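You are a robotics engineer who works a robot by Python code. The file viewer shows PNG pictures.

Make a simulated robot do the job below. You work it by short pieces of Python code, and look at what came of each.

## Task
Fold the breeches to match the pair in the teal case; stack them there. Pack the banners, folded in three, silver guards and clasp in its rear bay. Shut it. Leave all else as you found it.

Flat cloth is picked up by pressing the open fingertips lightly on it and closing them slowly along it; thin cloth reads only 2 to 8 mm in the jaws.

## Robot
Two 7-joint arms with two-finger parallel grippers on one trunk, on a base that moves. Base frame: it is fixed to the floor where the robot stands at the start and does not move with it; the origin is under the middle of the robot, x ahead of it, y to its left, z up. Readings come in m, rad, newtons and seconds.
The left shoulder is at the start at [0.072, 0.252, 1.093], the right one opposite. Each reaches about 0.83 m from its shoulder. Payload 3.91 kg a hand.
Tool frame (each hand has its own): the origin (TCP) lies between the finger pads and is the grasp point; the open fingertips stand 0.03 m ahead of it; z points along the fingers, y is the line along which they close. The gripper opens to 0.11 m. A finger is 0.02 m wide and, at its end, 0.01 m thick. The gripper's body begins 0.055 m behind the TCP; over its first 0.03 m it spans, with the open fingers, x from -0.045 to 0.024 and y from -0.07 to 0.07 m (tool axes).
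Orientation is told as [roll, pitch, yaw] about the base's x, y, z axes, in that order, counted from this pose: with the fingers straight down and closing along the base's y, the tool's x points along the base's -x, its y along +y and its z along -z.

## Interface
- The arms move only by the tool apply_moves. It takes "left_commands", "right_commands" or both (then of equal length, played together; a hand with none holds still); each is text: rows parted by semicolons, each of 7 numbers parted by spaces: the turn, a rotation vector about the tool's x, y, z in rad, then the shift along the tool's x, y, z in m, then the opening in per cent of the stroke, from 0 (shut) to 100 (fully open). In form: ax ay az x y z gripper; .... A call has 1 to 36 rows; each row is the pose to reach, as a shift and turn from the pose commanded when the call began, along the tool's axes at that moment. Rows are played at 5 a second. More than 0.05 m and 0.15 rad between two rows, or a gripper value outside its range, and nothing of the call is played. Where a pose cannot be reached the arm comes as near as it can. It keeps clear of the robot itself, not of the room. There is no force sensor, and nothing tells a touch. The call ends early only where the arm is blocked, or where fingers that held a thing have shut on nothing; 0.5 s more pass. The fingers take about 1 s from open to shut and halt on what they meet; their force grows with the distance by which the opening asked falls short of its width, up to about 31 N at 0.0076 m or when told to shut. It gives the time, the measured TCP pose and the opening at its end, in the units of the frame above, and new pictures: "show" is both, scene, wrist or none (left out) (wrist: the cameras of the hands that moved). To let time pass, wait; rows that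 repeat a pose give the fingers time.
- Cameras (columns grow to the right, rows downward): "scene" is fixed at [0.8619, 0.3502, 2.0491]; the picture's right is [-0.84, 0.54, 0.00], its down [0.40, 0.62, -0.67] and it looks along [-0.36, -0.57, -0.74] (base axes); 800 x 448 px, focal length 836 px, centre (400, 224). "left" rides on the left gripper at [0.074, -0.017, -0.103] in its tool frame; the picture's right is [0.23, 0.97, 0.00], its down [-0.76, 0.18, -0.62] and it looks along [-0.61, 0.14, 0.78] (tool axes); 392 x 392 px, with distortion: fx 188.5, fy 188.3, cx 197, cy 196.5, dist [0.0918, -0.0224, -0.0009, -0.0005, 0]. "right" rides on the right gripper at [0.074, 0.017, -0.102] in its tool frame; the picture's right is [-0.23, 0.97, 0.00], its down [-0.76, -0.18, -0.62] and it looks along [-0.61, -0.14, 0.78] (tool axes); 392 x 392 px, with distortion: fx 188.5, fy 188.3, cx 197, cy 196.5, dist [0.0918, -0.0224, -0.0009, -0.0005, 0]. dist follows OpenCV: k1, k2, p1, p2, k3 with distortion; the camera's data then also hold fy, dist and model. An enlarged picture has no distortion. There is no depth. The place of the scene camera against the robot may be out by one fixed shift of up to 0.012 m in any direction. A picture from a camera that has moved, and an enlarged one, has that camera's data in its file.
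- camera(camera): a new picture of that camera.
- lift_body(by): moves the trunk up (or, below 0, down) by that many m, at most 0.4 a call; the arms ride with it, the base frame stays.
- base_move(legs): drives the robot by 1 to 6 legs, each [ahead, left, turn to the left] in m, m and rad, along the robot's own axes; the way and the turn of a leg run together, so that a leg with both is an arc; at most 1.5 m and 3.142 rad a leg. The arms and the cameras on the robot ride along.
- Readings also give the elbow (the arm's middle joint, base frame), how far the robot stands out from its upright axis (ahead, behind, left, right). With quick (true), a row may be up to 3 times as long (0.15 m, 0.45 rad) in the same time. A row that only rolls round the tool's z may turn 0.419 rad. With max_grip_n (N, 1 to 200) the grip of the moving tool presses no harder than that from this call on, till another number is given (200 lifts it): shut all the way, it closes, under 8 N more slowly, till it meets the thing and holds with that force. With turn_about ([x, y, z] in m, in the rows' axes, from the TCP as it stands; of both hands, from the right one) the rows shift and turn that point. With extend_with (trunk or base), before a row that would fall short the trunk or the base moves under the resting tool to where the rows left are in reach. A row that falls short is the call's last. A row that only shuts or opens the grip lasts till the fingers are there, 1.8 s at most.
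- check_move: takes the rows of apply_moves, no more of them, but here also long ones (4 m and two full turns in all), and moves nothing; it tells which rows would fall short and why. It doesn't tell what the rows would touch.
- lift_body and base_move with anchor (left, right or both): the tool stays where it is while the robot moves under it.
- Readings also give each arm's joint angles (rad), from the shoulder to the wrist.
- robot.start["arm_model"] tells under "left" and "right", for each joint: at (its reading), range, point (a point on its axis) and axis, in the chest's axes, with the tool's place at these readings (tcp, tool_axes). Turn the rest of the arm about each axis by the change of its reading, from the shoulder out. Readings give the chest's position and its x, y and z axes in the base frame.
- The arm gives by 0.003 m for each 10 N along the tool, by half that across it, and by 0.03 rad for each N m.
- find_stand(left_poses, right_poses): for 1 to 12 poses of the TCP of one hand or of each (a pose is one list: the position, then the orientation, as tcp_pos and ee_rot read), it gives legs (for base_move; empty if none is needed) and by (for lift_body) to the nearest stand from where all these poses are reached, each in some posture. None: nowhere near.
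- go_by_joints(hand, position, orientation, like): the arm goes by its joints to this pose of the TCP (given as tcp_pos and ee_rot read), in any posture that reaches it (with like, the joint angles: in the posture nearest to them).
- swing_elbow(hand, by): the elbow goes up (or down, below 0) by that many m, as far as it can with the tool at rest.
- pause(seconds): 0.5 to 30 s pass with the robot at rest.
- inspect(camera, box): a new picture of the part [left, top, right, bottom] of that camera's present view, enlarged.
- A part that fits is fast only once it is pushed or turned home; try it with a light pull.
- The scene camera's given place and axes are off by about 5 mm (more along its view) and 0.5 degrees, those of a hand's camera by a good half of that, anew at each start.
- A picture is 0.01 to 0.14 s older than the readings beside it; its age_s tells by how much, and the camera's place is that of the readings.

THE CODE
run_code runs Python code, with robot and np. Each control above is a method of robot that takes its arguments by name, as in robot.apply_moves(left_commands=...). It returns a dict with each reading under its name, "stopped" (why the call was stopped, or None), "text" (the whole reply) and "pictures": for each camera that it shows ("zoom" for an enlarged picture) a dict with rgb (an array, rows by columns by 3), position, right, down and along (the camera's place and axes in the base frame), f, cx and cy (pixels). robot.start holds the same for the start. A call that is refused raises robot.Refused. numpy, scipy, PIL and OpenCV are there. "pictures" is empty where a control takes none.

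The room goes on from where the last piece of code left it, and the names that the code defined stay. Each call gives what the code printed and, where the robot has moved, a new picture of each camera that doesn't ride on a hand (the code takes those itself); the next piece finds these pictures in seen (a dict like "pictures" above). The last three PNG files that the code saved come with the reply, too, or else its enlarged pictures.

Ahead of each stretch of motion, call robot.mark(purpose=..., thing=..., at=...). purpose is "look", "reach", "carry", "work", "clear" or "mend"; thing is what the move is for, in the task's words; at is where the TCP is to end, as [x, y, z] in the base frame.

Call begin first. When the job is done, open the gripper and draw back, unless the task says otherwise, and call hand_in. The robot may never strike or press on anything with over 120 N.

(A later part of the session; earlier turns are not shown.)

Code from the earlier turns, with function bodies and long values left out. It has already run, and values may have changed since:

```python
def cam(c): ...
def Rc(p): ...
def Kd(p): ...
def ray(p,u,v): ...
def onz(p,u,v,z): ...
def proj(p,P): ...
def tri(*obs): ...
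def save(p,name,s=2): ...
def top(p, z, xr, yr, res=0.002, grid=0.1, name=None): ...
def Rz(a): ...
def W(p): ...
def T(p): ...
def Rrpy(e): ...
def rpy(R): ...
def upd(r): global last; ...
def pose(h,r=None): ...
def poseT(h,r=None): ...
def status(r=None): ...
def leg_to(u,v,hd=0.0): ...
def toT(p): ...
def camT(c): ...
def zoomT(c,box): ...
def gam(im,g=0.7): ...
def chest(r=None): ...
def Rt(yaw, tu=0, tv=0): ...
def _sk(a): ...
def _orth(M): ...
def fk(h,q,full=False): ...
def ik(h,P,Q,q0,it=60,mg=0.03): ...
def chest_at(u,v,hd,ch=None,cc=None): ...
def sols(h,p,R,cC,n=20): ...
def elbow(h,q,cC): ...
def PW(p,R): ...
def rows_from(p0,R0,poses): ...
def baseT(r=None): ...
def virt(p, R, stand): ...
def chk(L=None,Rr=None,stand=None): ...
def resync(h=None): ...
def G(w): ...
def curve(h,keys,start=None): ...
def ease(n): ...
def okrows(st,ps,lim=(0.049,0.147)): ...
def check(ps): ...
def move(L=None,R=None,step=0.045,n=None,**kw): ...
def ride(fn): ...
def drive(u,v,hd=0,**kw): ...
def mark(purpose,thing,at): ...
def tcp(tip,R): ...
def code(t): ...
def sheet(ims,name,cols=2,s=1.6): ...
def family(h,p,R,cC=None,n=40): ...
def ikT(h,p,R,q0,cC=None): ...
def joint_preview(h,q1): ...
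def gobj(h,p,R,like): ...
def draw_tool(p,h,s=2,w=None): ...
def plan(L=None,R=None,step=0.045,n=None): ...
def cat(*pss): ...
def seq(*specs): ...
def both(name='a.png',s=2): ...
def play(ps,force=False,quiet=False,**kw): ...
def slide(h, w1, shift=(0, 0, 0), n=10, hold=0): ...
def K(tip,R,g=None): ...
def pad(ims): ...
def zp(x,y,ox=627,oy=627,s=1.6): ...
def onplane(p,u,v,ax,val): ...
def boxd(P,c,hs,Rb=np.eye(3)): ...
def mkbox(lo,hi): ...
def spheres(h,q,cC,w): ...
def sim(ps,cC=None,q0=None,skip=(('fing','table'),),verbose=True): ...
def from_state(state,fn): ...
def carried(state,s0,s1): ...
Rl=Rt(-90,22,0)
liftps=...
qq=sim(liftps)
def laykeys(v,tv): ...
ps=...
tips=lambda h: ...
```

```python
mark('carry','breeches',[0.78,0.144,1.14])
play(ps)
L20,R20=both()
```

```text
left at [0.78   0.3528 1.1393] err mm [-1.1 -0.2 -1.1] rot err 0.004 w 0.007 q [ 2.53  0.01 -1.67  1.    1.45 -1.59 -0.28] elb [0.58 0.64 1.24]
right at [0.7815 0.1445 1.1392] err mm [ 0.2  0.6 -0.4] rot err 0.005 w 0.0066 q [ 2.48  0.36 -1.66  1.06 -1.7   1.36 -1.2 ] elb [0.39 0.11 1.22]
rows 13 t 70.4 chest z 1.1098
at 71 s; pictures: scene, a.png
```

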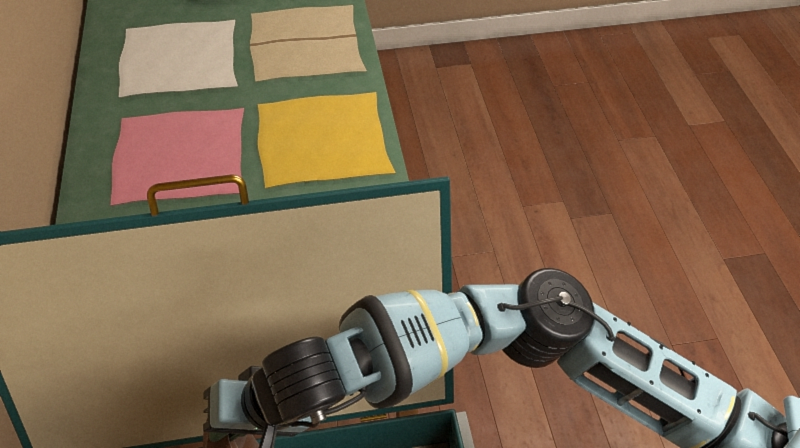

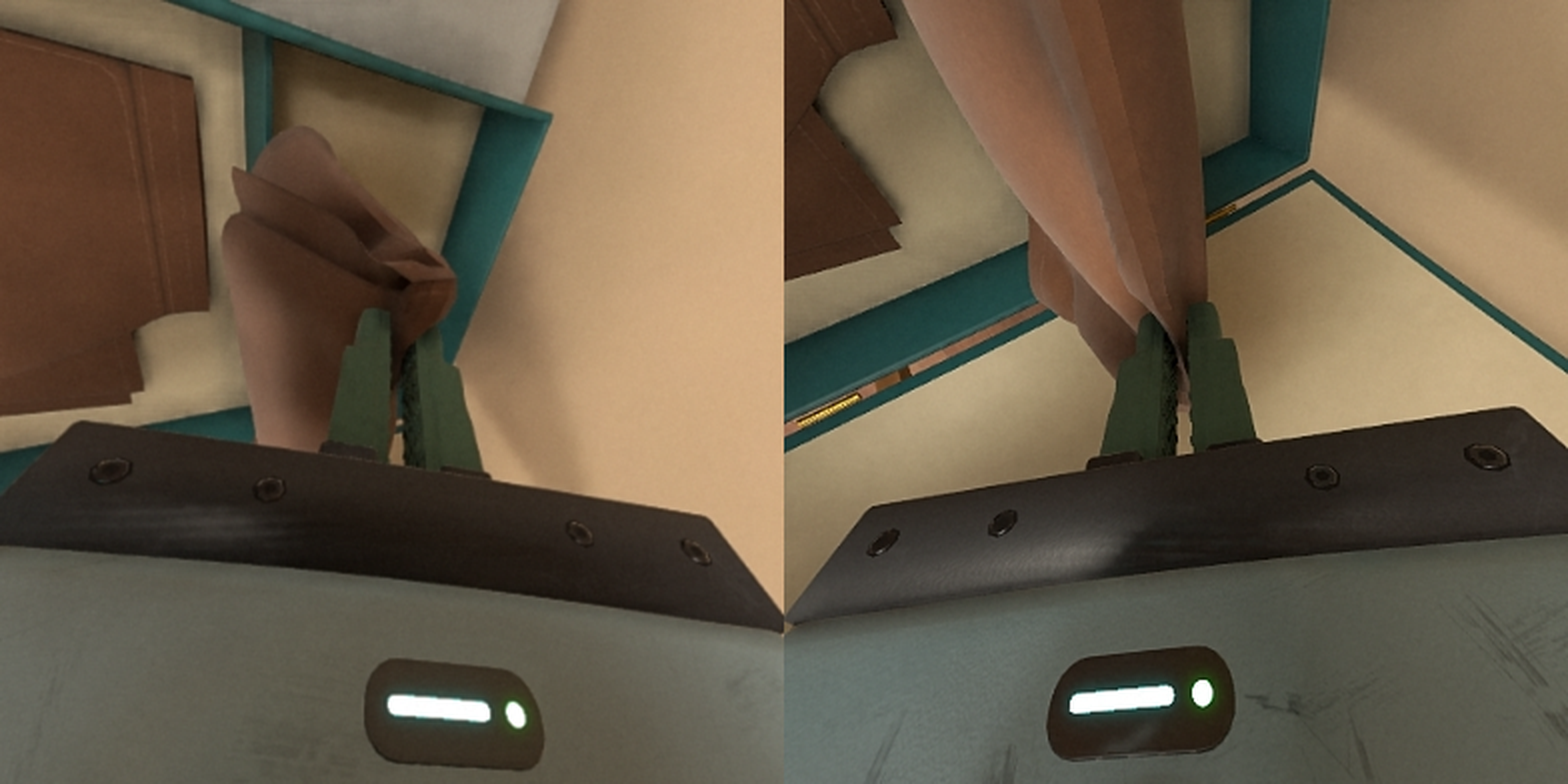

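```python
for px in [(303,126),(255,165),(233,167),(225,225),(335,160),(455,285)]:
    print(px,[onz(L20,px[0]/2,px[1]/2,z).round(3) for z in (0.86,0.93,1.0)])
z1=zoomT('left',[95,45,245,195]);save(gam(z1['rgb']),'a.png',2.5)
save(gam(top(L20,0.82,(0.55,1.15),(0.0,0.5),0.0007,0.05)),'b.png',1)
```

```text
(303, 126) [array([0.858, 0.383, 0.86 ]), array([0.829, 0.391, 0.93 ]), array([0.8, 0.4, 1. ])]
(255, 165) [array([0.82 , 0.351, 0.86 ]), array([0.798, 0.365, 0.93 ]), array([0.777, 0.38 , 1.   ])]
(233, 167) [array([0.803, 0.347, 0.86 ]), array([0.785, 0.362, 0.93 ]), array([0.767, 0.378, 1.   ])]
(225, 225) [array([0.795, 0.303, 0.86 ]), array([0.778, 0.327, 0.93 ]), array([0.762, 0.351, 1.   ])]
(335, 160) [array([0.888, 0.364, 0.86 ]), array([0.854, 0.376, 0.93 ]), array([0.819, 0.388, 1.   ])]
(455, 285) [array([1.087, 0.243, 0.86 ]), array([1.013, 0.279, 0.93 ]), array([0.939, 0.315, 1.   ])]
at 72 s; pictures: a.png, b.png
```

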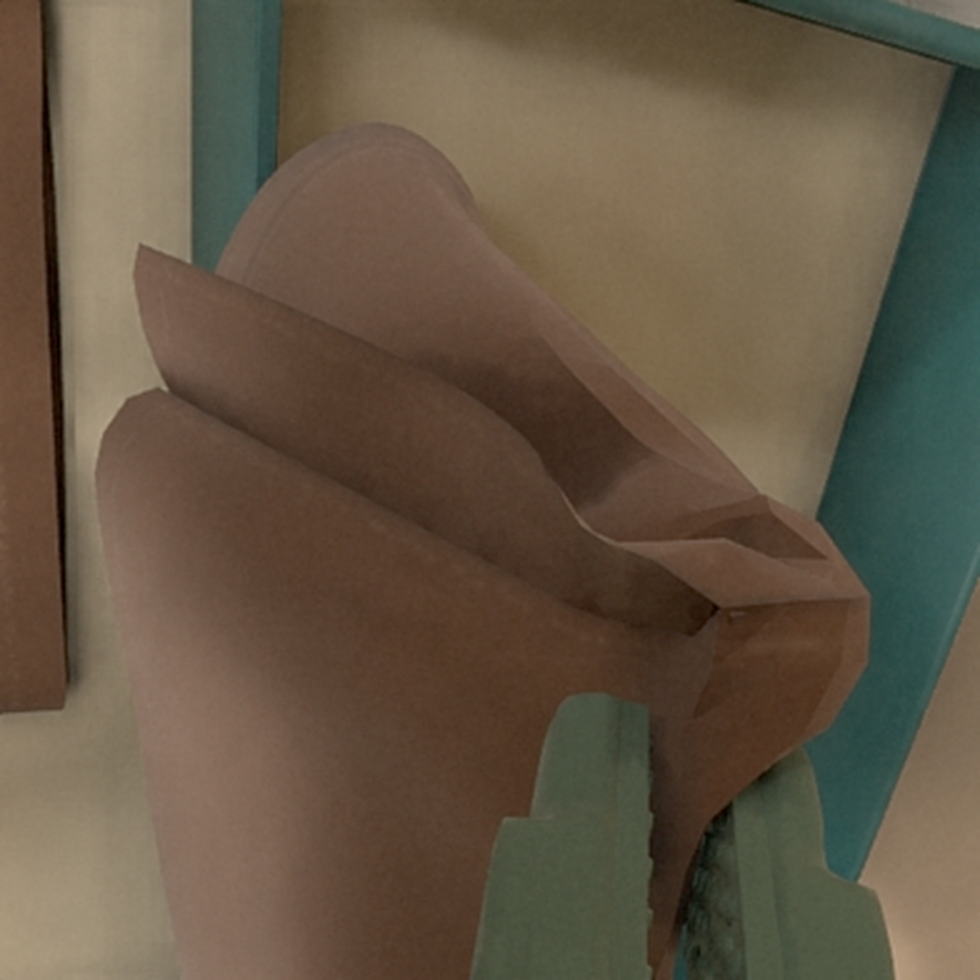

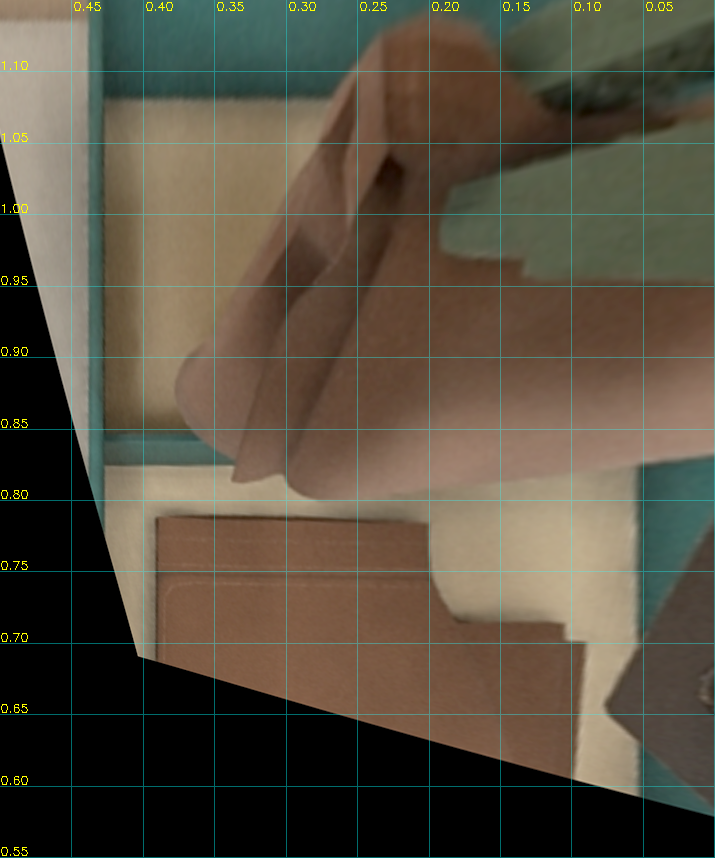

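```python
def laykeys(v,tv): return [K([0.764,v,1.103],Rt(-90,32,tv)),K([0.747,v,1.05],Rt(-90,31,tv)),K([0.722,v,1.0],Rt(-90,30,tv)),K([0.62,v,0.915],Rt(-90,25,tv)),K([0.54,v,0.864],Rt(-90,21,tv*0.7))]
ps=plan(L=laykeys(0.353,0),R=laykeys(0.136,-14),step=0.024)
sim(ps)
mark('carry','breeches',[0.53,0.14,0.892])
play(ps)
L21,R21=both()
```

```text
left ikerr 0.000 close: [('body-front', (0.021, 15)), ('fing-front', (0.028, 16)), ('wrist-front', (0.042, 16))] elb end [0.6  0.62 1.14] q end [ 2.24 -0.04 -1.79  1.82  1.37 -1.53  0.64] lim [0.42 0.36 0.78 0.7  1.4  0.4  2.36]
  right ikerr 0.000 close: [('body-front', (0.016, 15)), ('fing-front', (0.028, 16)), ('wrist-front', (0.04, 16))] elb end [ 0.24 -0.03  1.13] q end [ 2.27  1.03 -1.9   2.21 -2.    1.28 -0.64] lim [0.47 0.81 0.67 0.3  0.86 0.64 1.84]
left at [0.5265 0.3533 0.8922] err mm [-2.7  0.3  0.2] rot err 0.008 w 0.007 q [ 2.24 -0.05 -1.79  1.82  1.36 -1.54  0.66] elb [0.6  0.61 1.14]
right at [0.5278 0.1422 0.8923] err mm [-1.5  1.2  0.7] rot err 0.006 w 0.0066 q [ 2.27  1.04 -1.89  2.22 -2.    1.27 -0.65] elb [ 0.23 -0.03  1.12]
rows 17 t 76.1 chest z 1.11
at 76 s; pictures: scene, a.png
```

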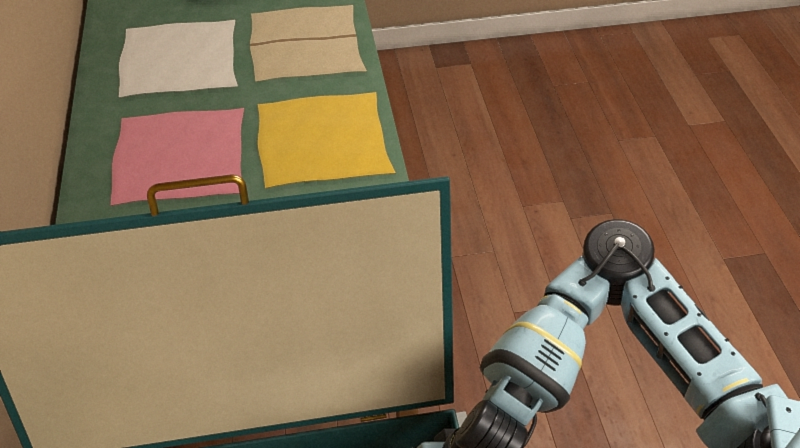

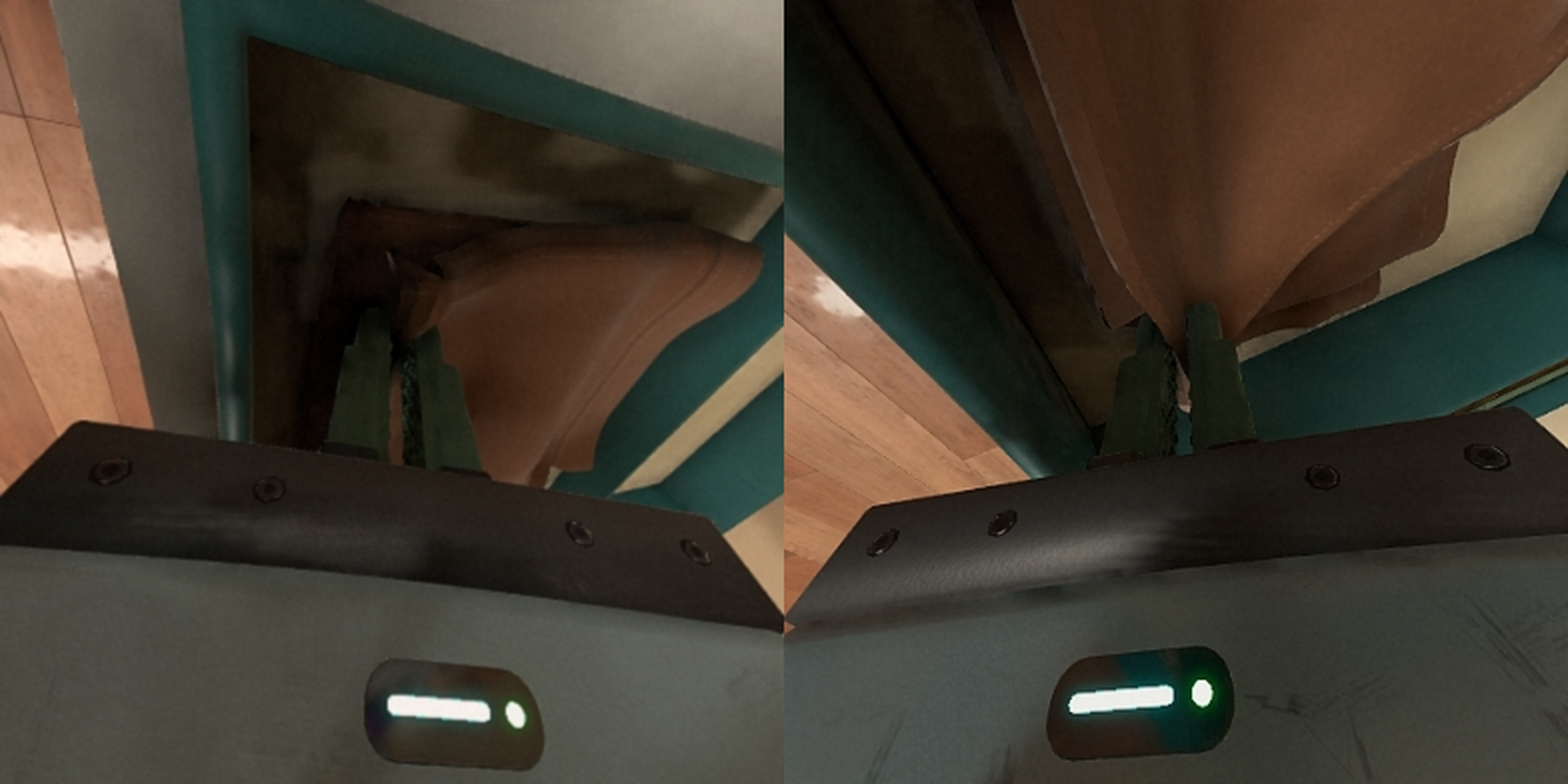

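```python
save(pad([gam(top(L21,0.83,(0.43,0.92),(0.0,0.47),0.0007,0.05),0.55),gam(top(R21,0.82,(0.43,0.92),(0.0,0.47),0.0007,0.05),0.55)]),'a.png',1.15)
sheet([gam(z['rgb'],0.5) for z in [zoomT('left',[140,80,280,220]),zoomT('left',[250,95,392,245])]],'b.png',s=2)
```

```text
at 76 s; pictures: a.png, b.png
```

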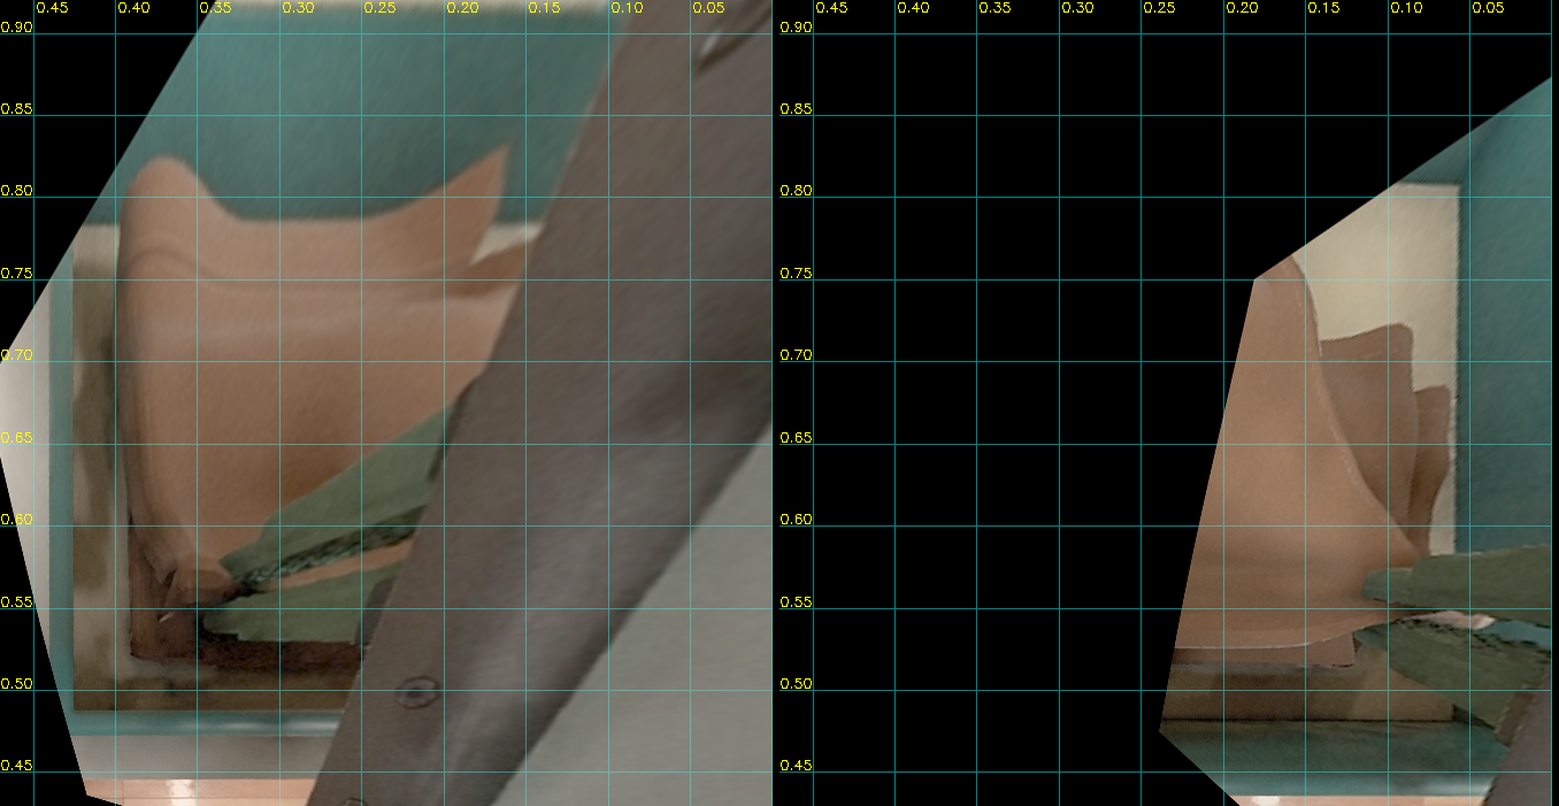

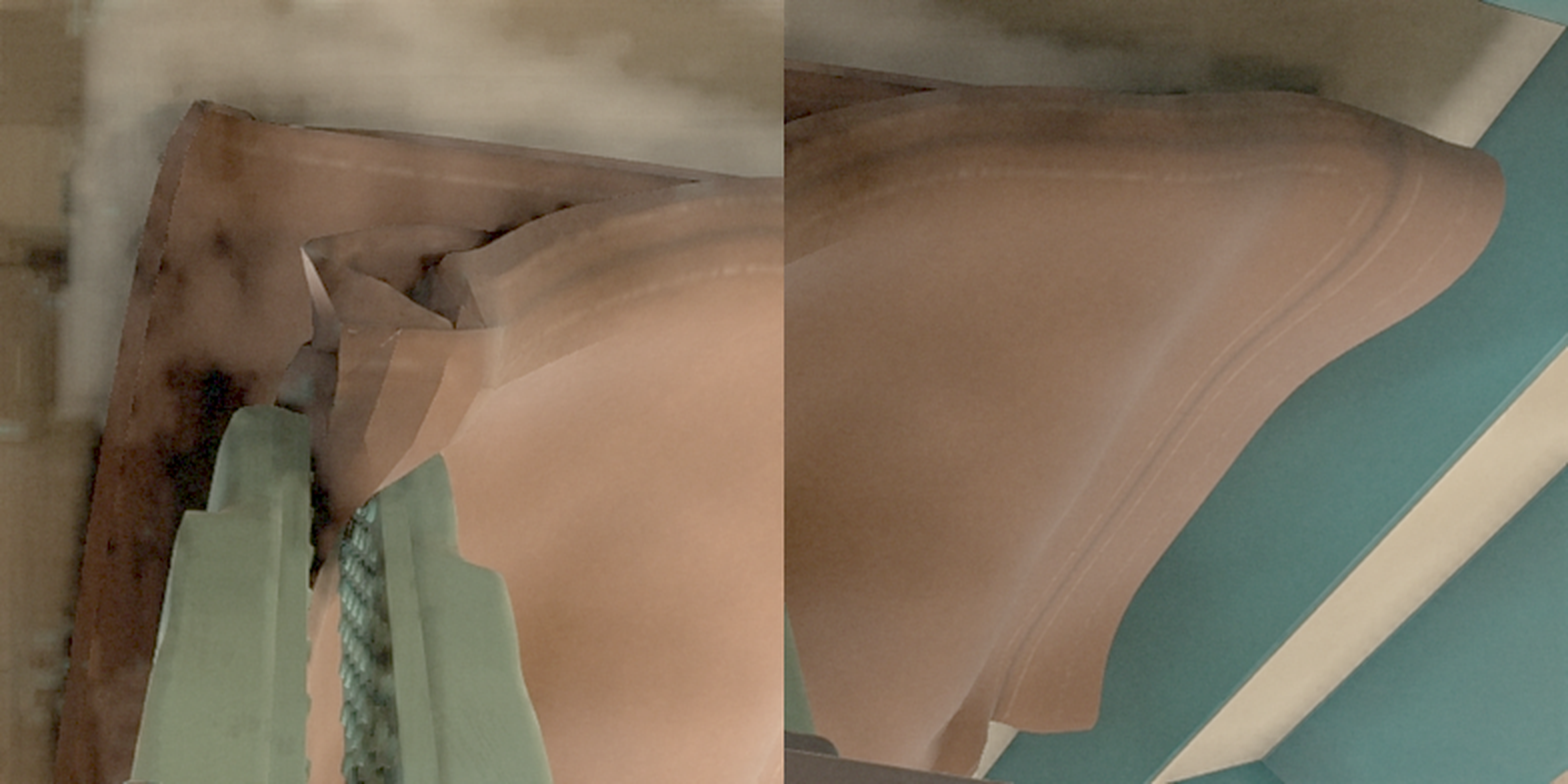

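```python
mark('clear','breeches',[0.55,0.2,1.08])
ps=seq({'left':slide('left',0.036,(-0.002,0,0.002),3),'right':slide('right',0.036,(-0.002,0,0.003),3)},
       dict(L=[K([0.527,0.353,0.92],Rt(-90,18,0)),K([0.63,0.36,1.08],Rt(-90,5,0),G(0.06))],R=[K([0.527,0.142,0.92],Rt(-90,18,-8)),K([0.55,0.17,1.06],Rt(-90,15,-5),G(0.06))],step=0.035))
sim(ps);play(ps)
L22,R22=both('b.png')
save(pad([gam(top(L22,0.83,(0.43,0.92),(0.0,0.47),0.0007,0.05),0.65),gam(top(R22,0.825,(0.43,0.92),(0.0,0.47),0.0007,0.05),0.65)]),'a.png',1.15)
```

```text
left ikerr 0.000 close: [('fing-front', (0.009, 2)), ('body-front', (0.023, 0)), ('wrist-front', (0.042, 0))] elb end [0.6  0.66 1.22] q end [ 2.44  0.07 -1.44  1.31  1.79 -1.81  0.04] lim [0.52 0.36 0.78 0.69 1.07 0.2  2.36]
  right ikerr 0.000 close: [('fing-front', (0.008, 2)), ('body-front', (0.019, 0)), ('wrist-front', (0.041, 0))] elb end [ 0.26 -0.    1.21] q end [ 2.6   0.88 -1.65  1.97 -1.4   1.6  -0.82] lim [0.37 1.28 0.67 0.29 0.86 0.41 2.18]
left at [0.6256 0.3605 1.11  ] err mm [-1.8  0.5  0.1] rot err 0.009 w 0.0605 q [ 2.49  0.07 -1.5   1.31  1.85 -1.78  0.04] elb [0.6  0.66 1.23]
right at [0.5419 0.1731 1.0894] err mm [-0.3  0.5  0.5] rot err 0.003 w 0.0597 q [ 2.59  0.88 -1.64  1.97 -1.4   1.61 -0.82] elb [ 0.26 -0.    1.21]
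rows 12 t 79.1 chest z 1.1087
at 79 s; pictures: scene, b.png, a.png
```

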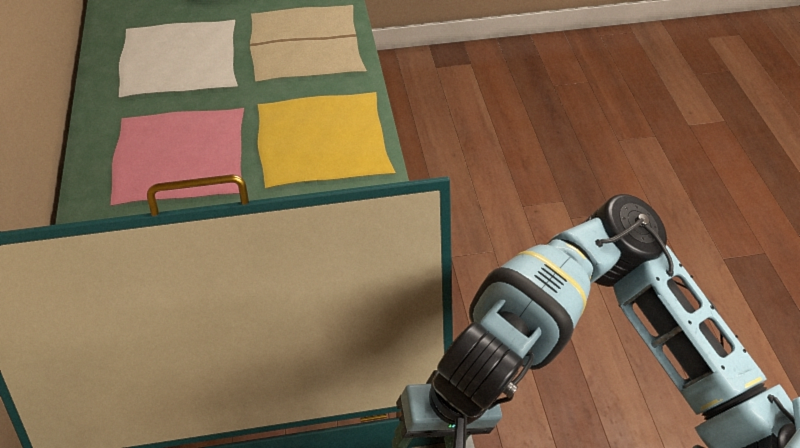

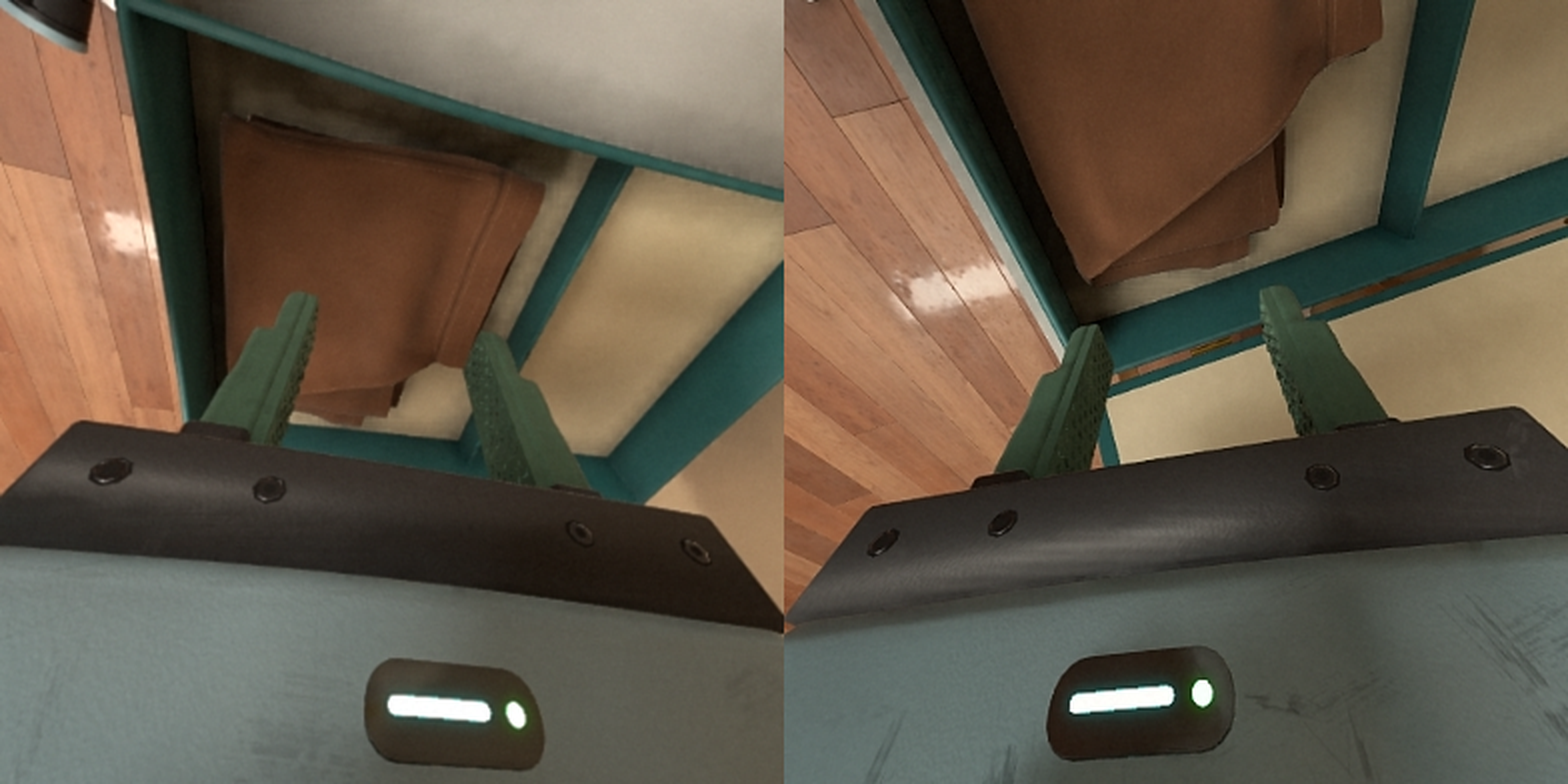

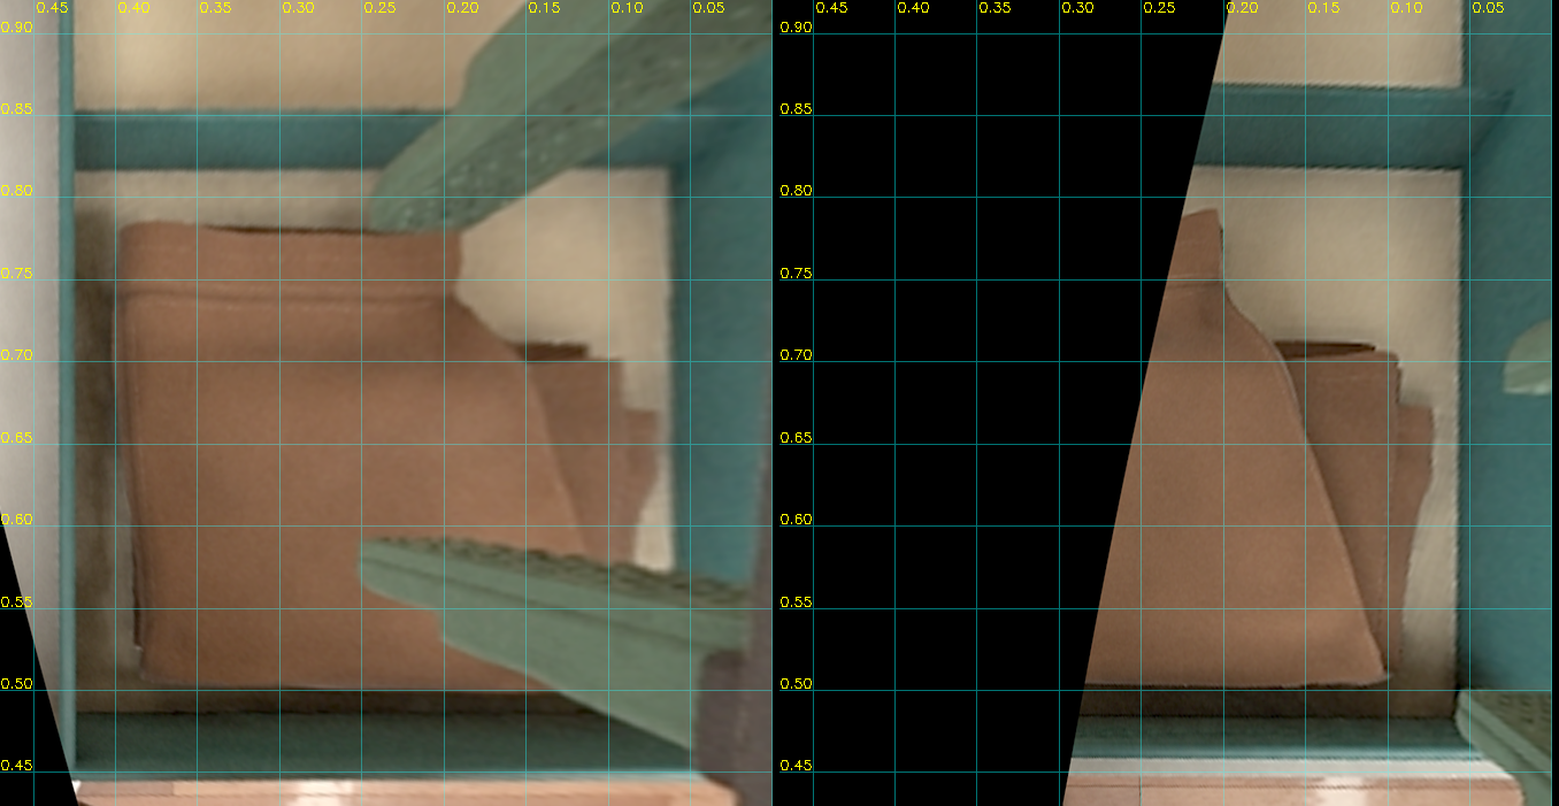

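```python
mark('reach','purple banner',[0.76,1.3,1.11])
drive(0.25,1.3,0)
L23,R23=both()
def viewR(yaw,tilt=-15):
    # tool turned so that the hand camera's free view looks about straight down
    return Rz(np.radians(yaw))@Rt(0,tilt,0)
ps=plan(L=[K([0.72,1.47,1.07],Rt(0,0,0),100)],R=[K([0.76,1.22,1.04],Rt(40,0,10),100)])
sim(ps);print(check(ps)['text'])
```

```text
left T [0.7567 1.2625 1.1097] rpy [  4.7   0.4 -71.3] w 0.0605 q [ 2.49  0.07 -1.5   1.31  1.85 -1.78  0.04] elb [0.635 1.537 1.229]
right T [0.7362 1.0587 1.089 ] rpy [ 14.9  -5.  -72.2] w 0.0597 q [ 2.59  0.88 -1.64  1.97 -1.4   1.61 -0.82] elb [0.524 0.804 1.209]
t 86.0 base T [0.2537 1.301 ] hd -0.43 chest [0.3064 1.2962 1.1087] trunk [-0.363, 0.151] out [0.56, 0.3, 0.32, 0.55]
  left ikerr 0.000 close: [('upper-table', (0.26, 14)), ('body-wall', (0.323, 0)), ('fing-wall', (0.352, 0))] elb end [0.58 1.73 1.22] q end [ 2.56  0.7  -1.59  1.81  1.99 -1.75  1.16] lim [0.41 0.5  0.97 0.71 0.87 0.24 1.84]
  right ikerr 0.000 close: [('upper-table', (0.262, 14)), ('body-table', (0.315, 14)), ('body-wall', (0.318, 14))] elb end [0.62 0.92 1.19] q end [ 2.37  0.46 -1.48  1.61 -1.24  1.61 -2.66] lim [0.39 0.86 0.93 0.54 1.46 0.39 0.34]
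every row is in reach
at 86 s; pictures: scene, a.png
```

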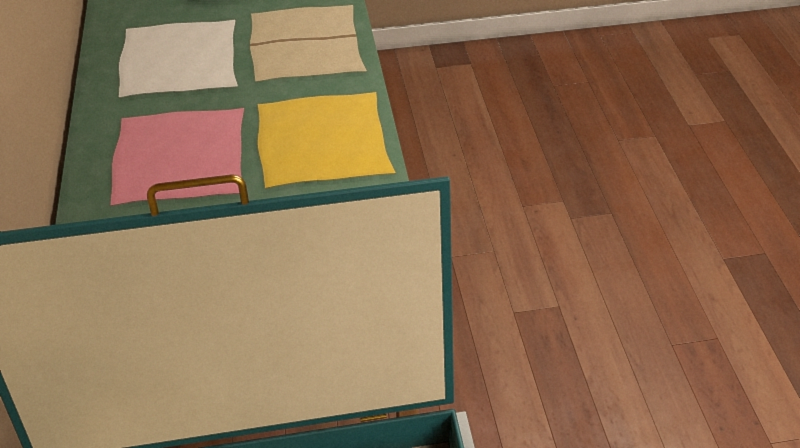

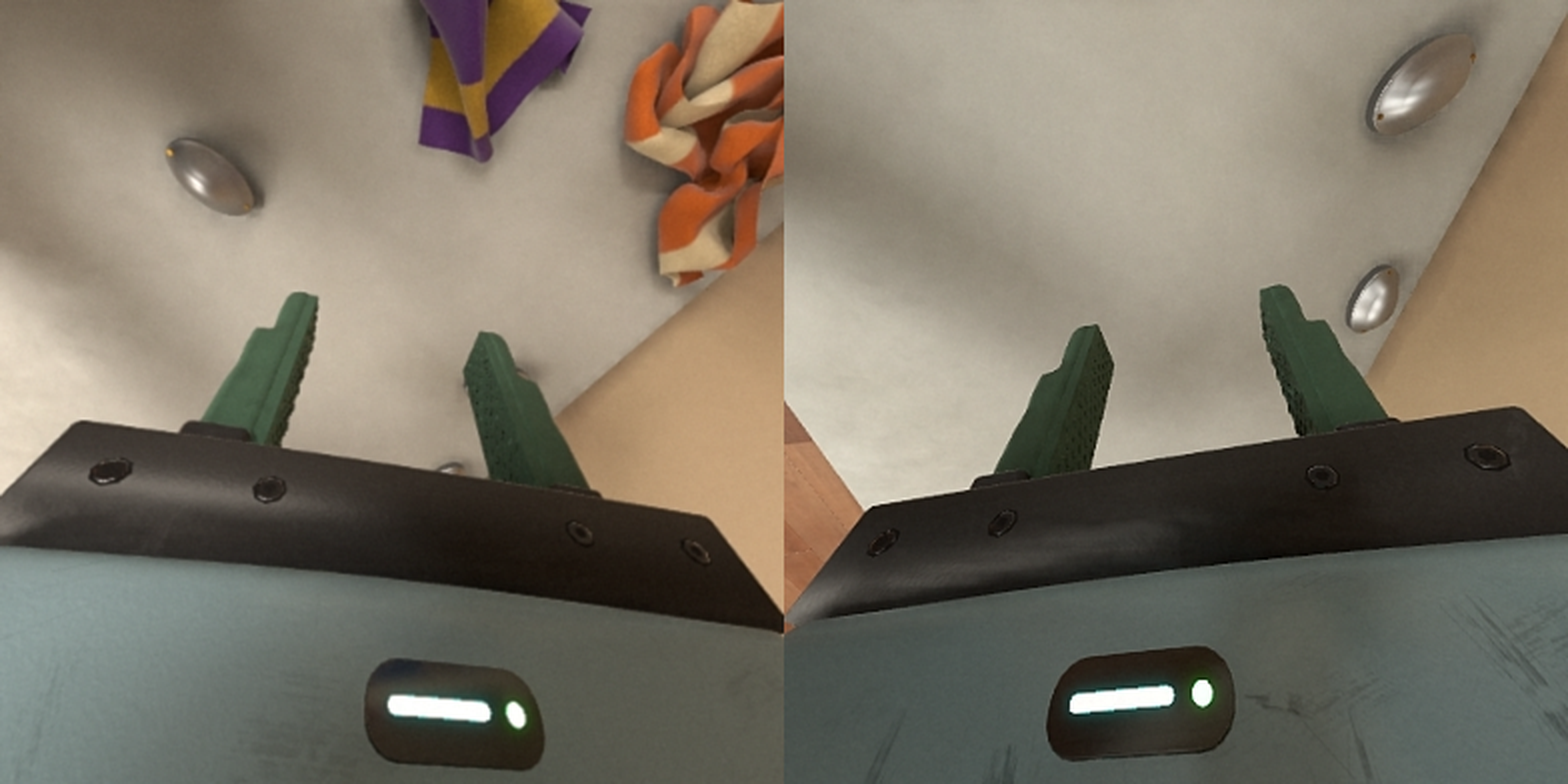

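```python
Z23=[zoomT('left',[200,0,300,100]),zoomT('left',[292,0,392,100]),zoomT('left',[312,70,392,150])]
sheet([gam(z['rgb'],0.8) for z in Z23],'c.png',s=1.8)
mark('reach','purple banner',[0.72,1.47,1.05])
move(L=[K([0.72,1.46,1.02],Rt(0,0,0),100)],R=[K([0.74,1.24,1.0],Rt(35,0,8),100)])
L24,R24=both()
```

```text
left at [0.7164 1.4603 1.0509] err mm [-3.6  0.3  0.9] rot err 0.01 w 0.11 q [ 2.49  0.7  -1.63  1.89  1.93 -1.67  1.22] elb [0.58 1.74 1.2 ]
right at [0.7393 1.2357 1.0297] err mm [-0.7 -0.1 -0. ] rot err 0.002 w 0.1096 q [ 2.32  0.43 -1.51  1.7  -1.3   1.57 -2.47] elb [0.62 0.93 1.17]
rows 15 t 89.4 chest z 1.1086
at 89 s; pictures: scene, c.png, a.png
```

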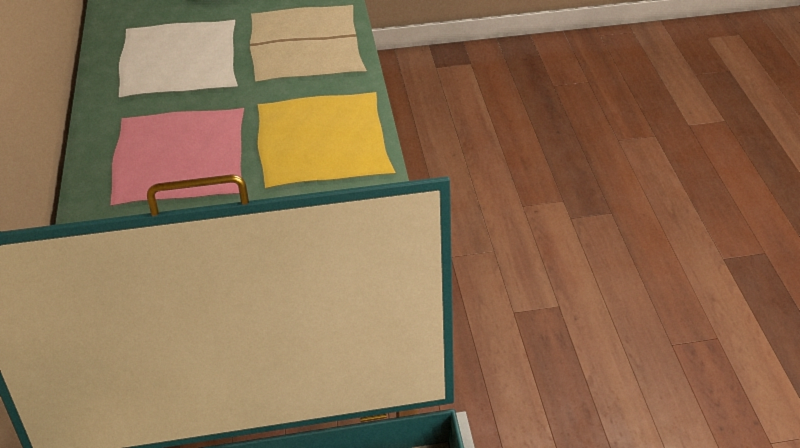

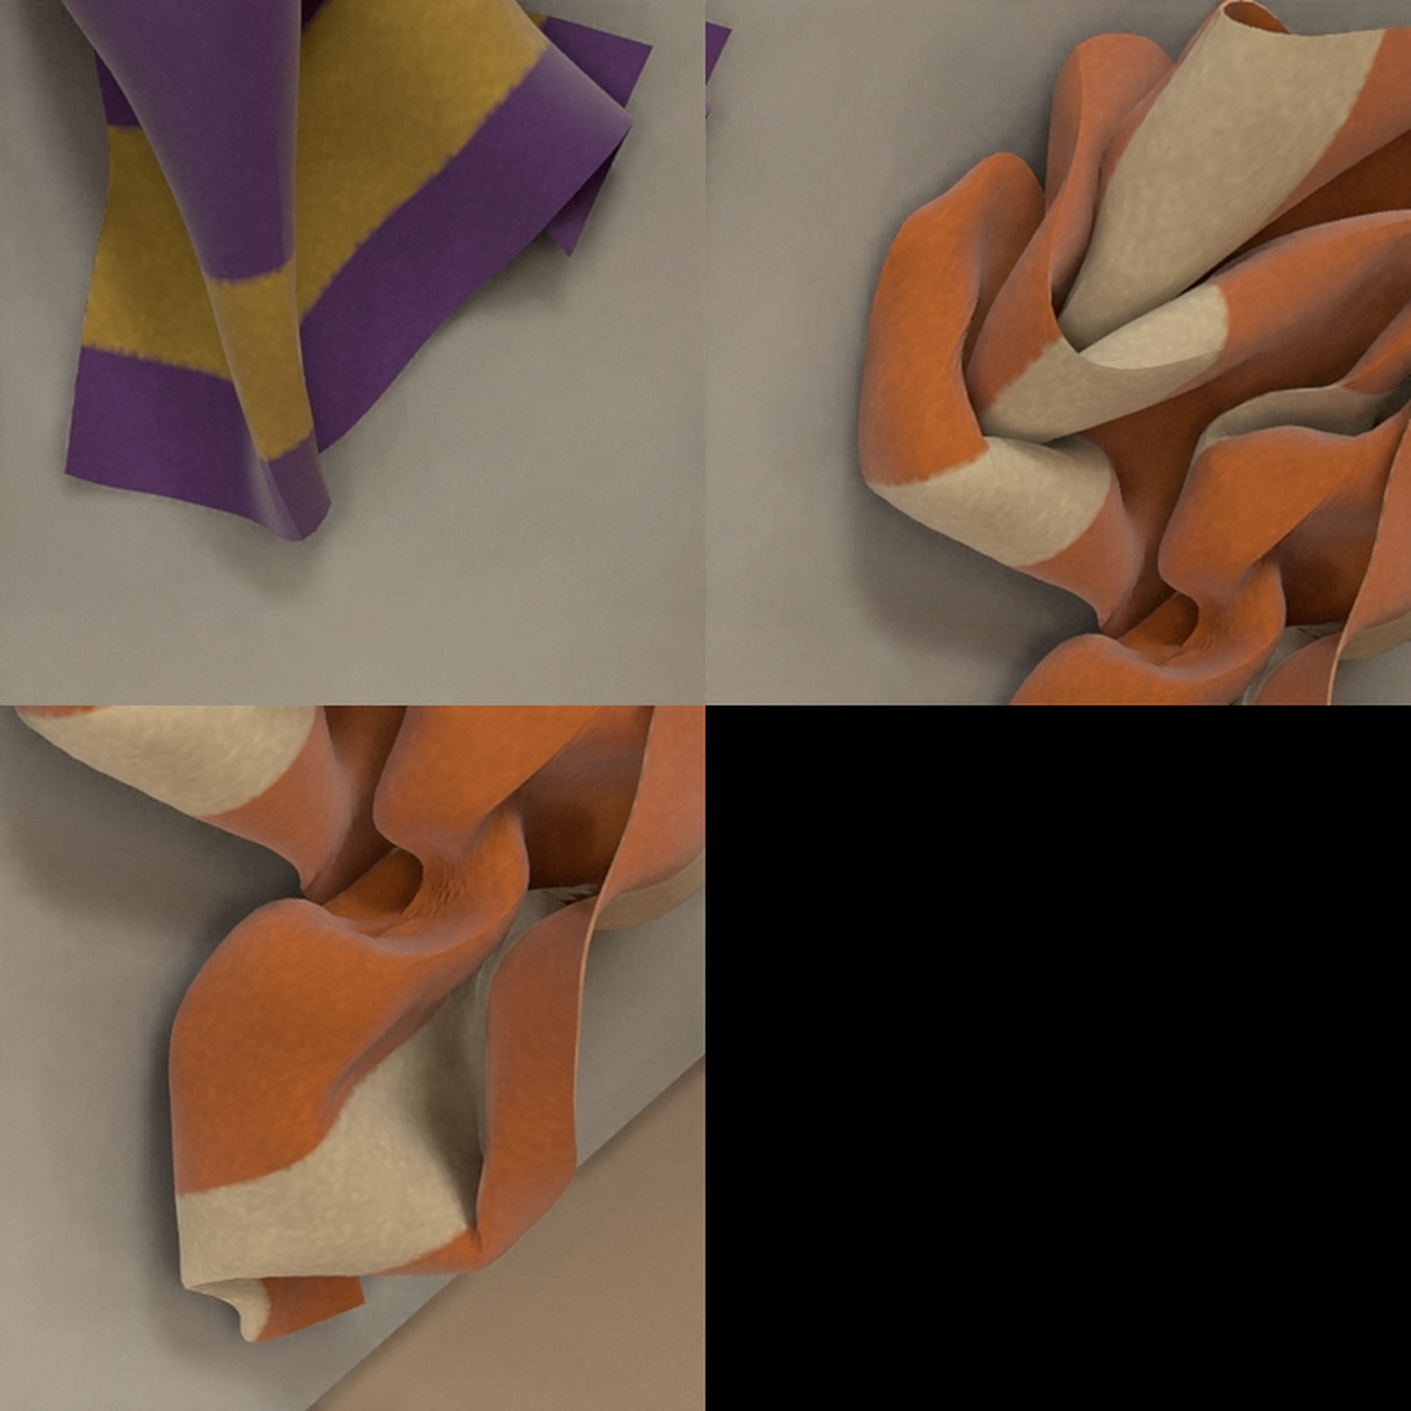

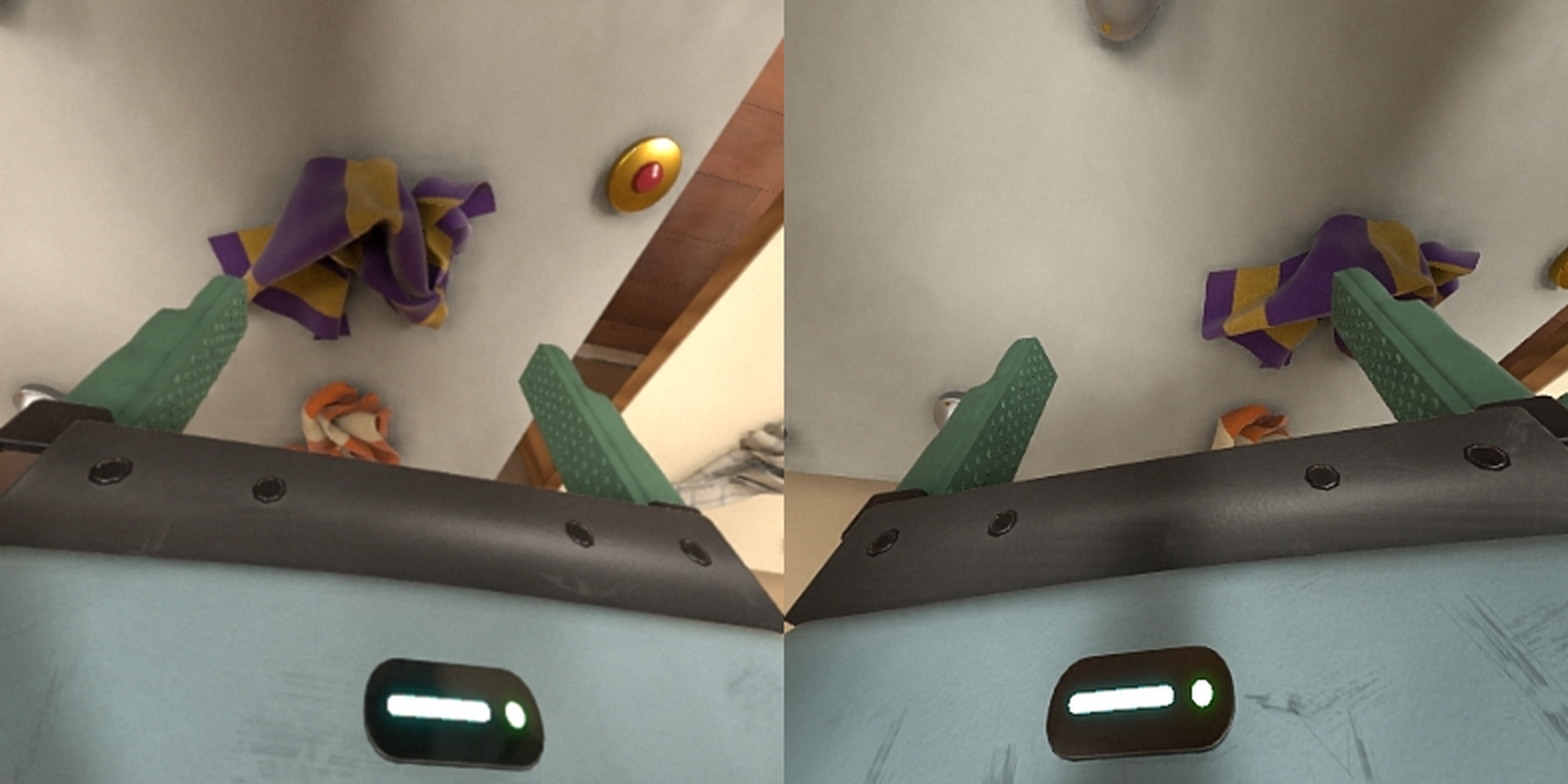

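```python
resync()
Z24=[zoomT('left',[98,70,188,160]),zoomT('left',[168,70,258,160]),zoomT('left',[130,100,220,190]),zoomT('right',[200,105,290,195])]
sheet([gam(z['rgb'],0.7) for z in Z24],'a.png',s=1.8)
save(gam(top(L24,0.803,(0.62,0.92),(1.26,1.6),0.0004,0.05)),'b.png',1)
```

```text
at 89 s; pictures: a.png, b.png
```

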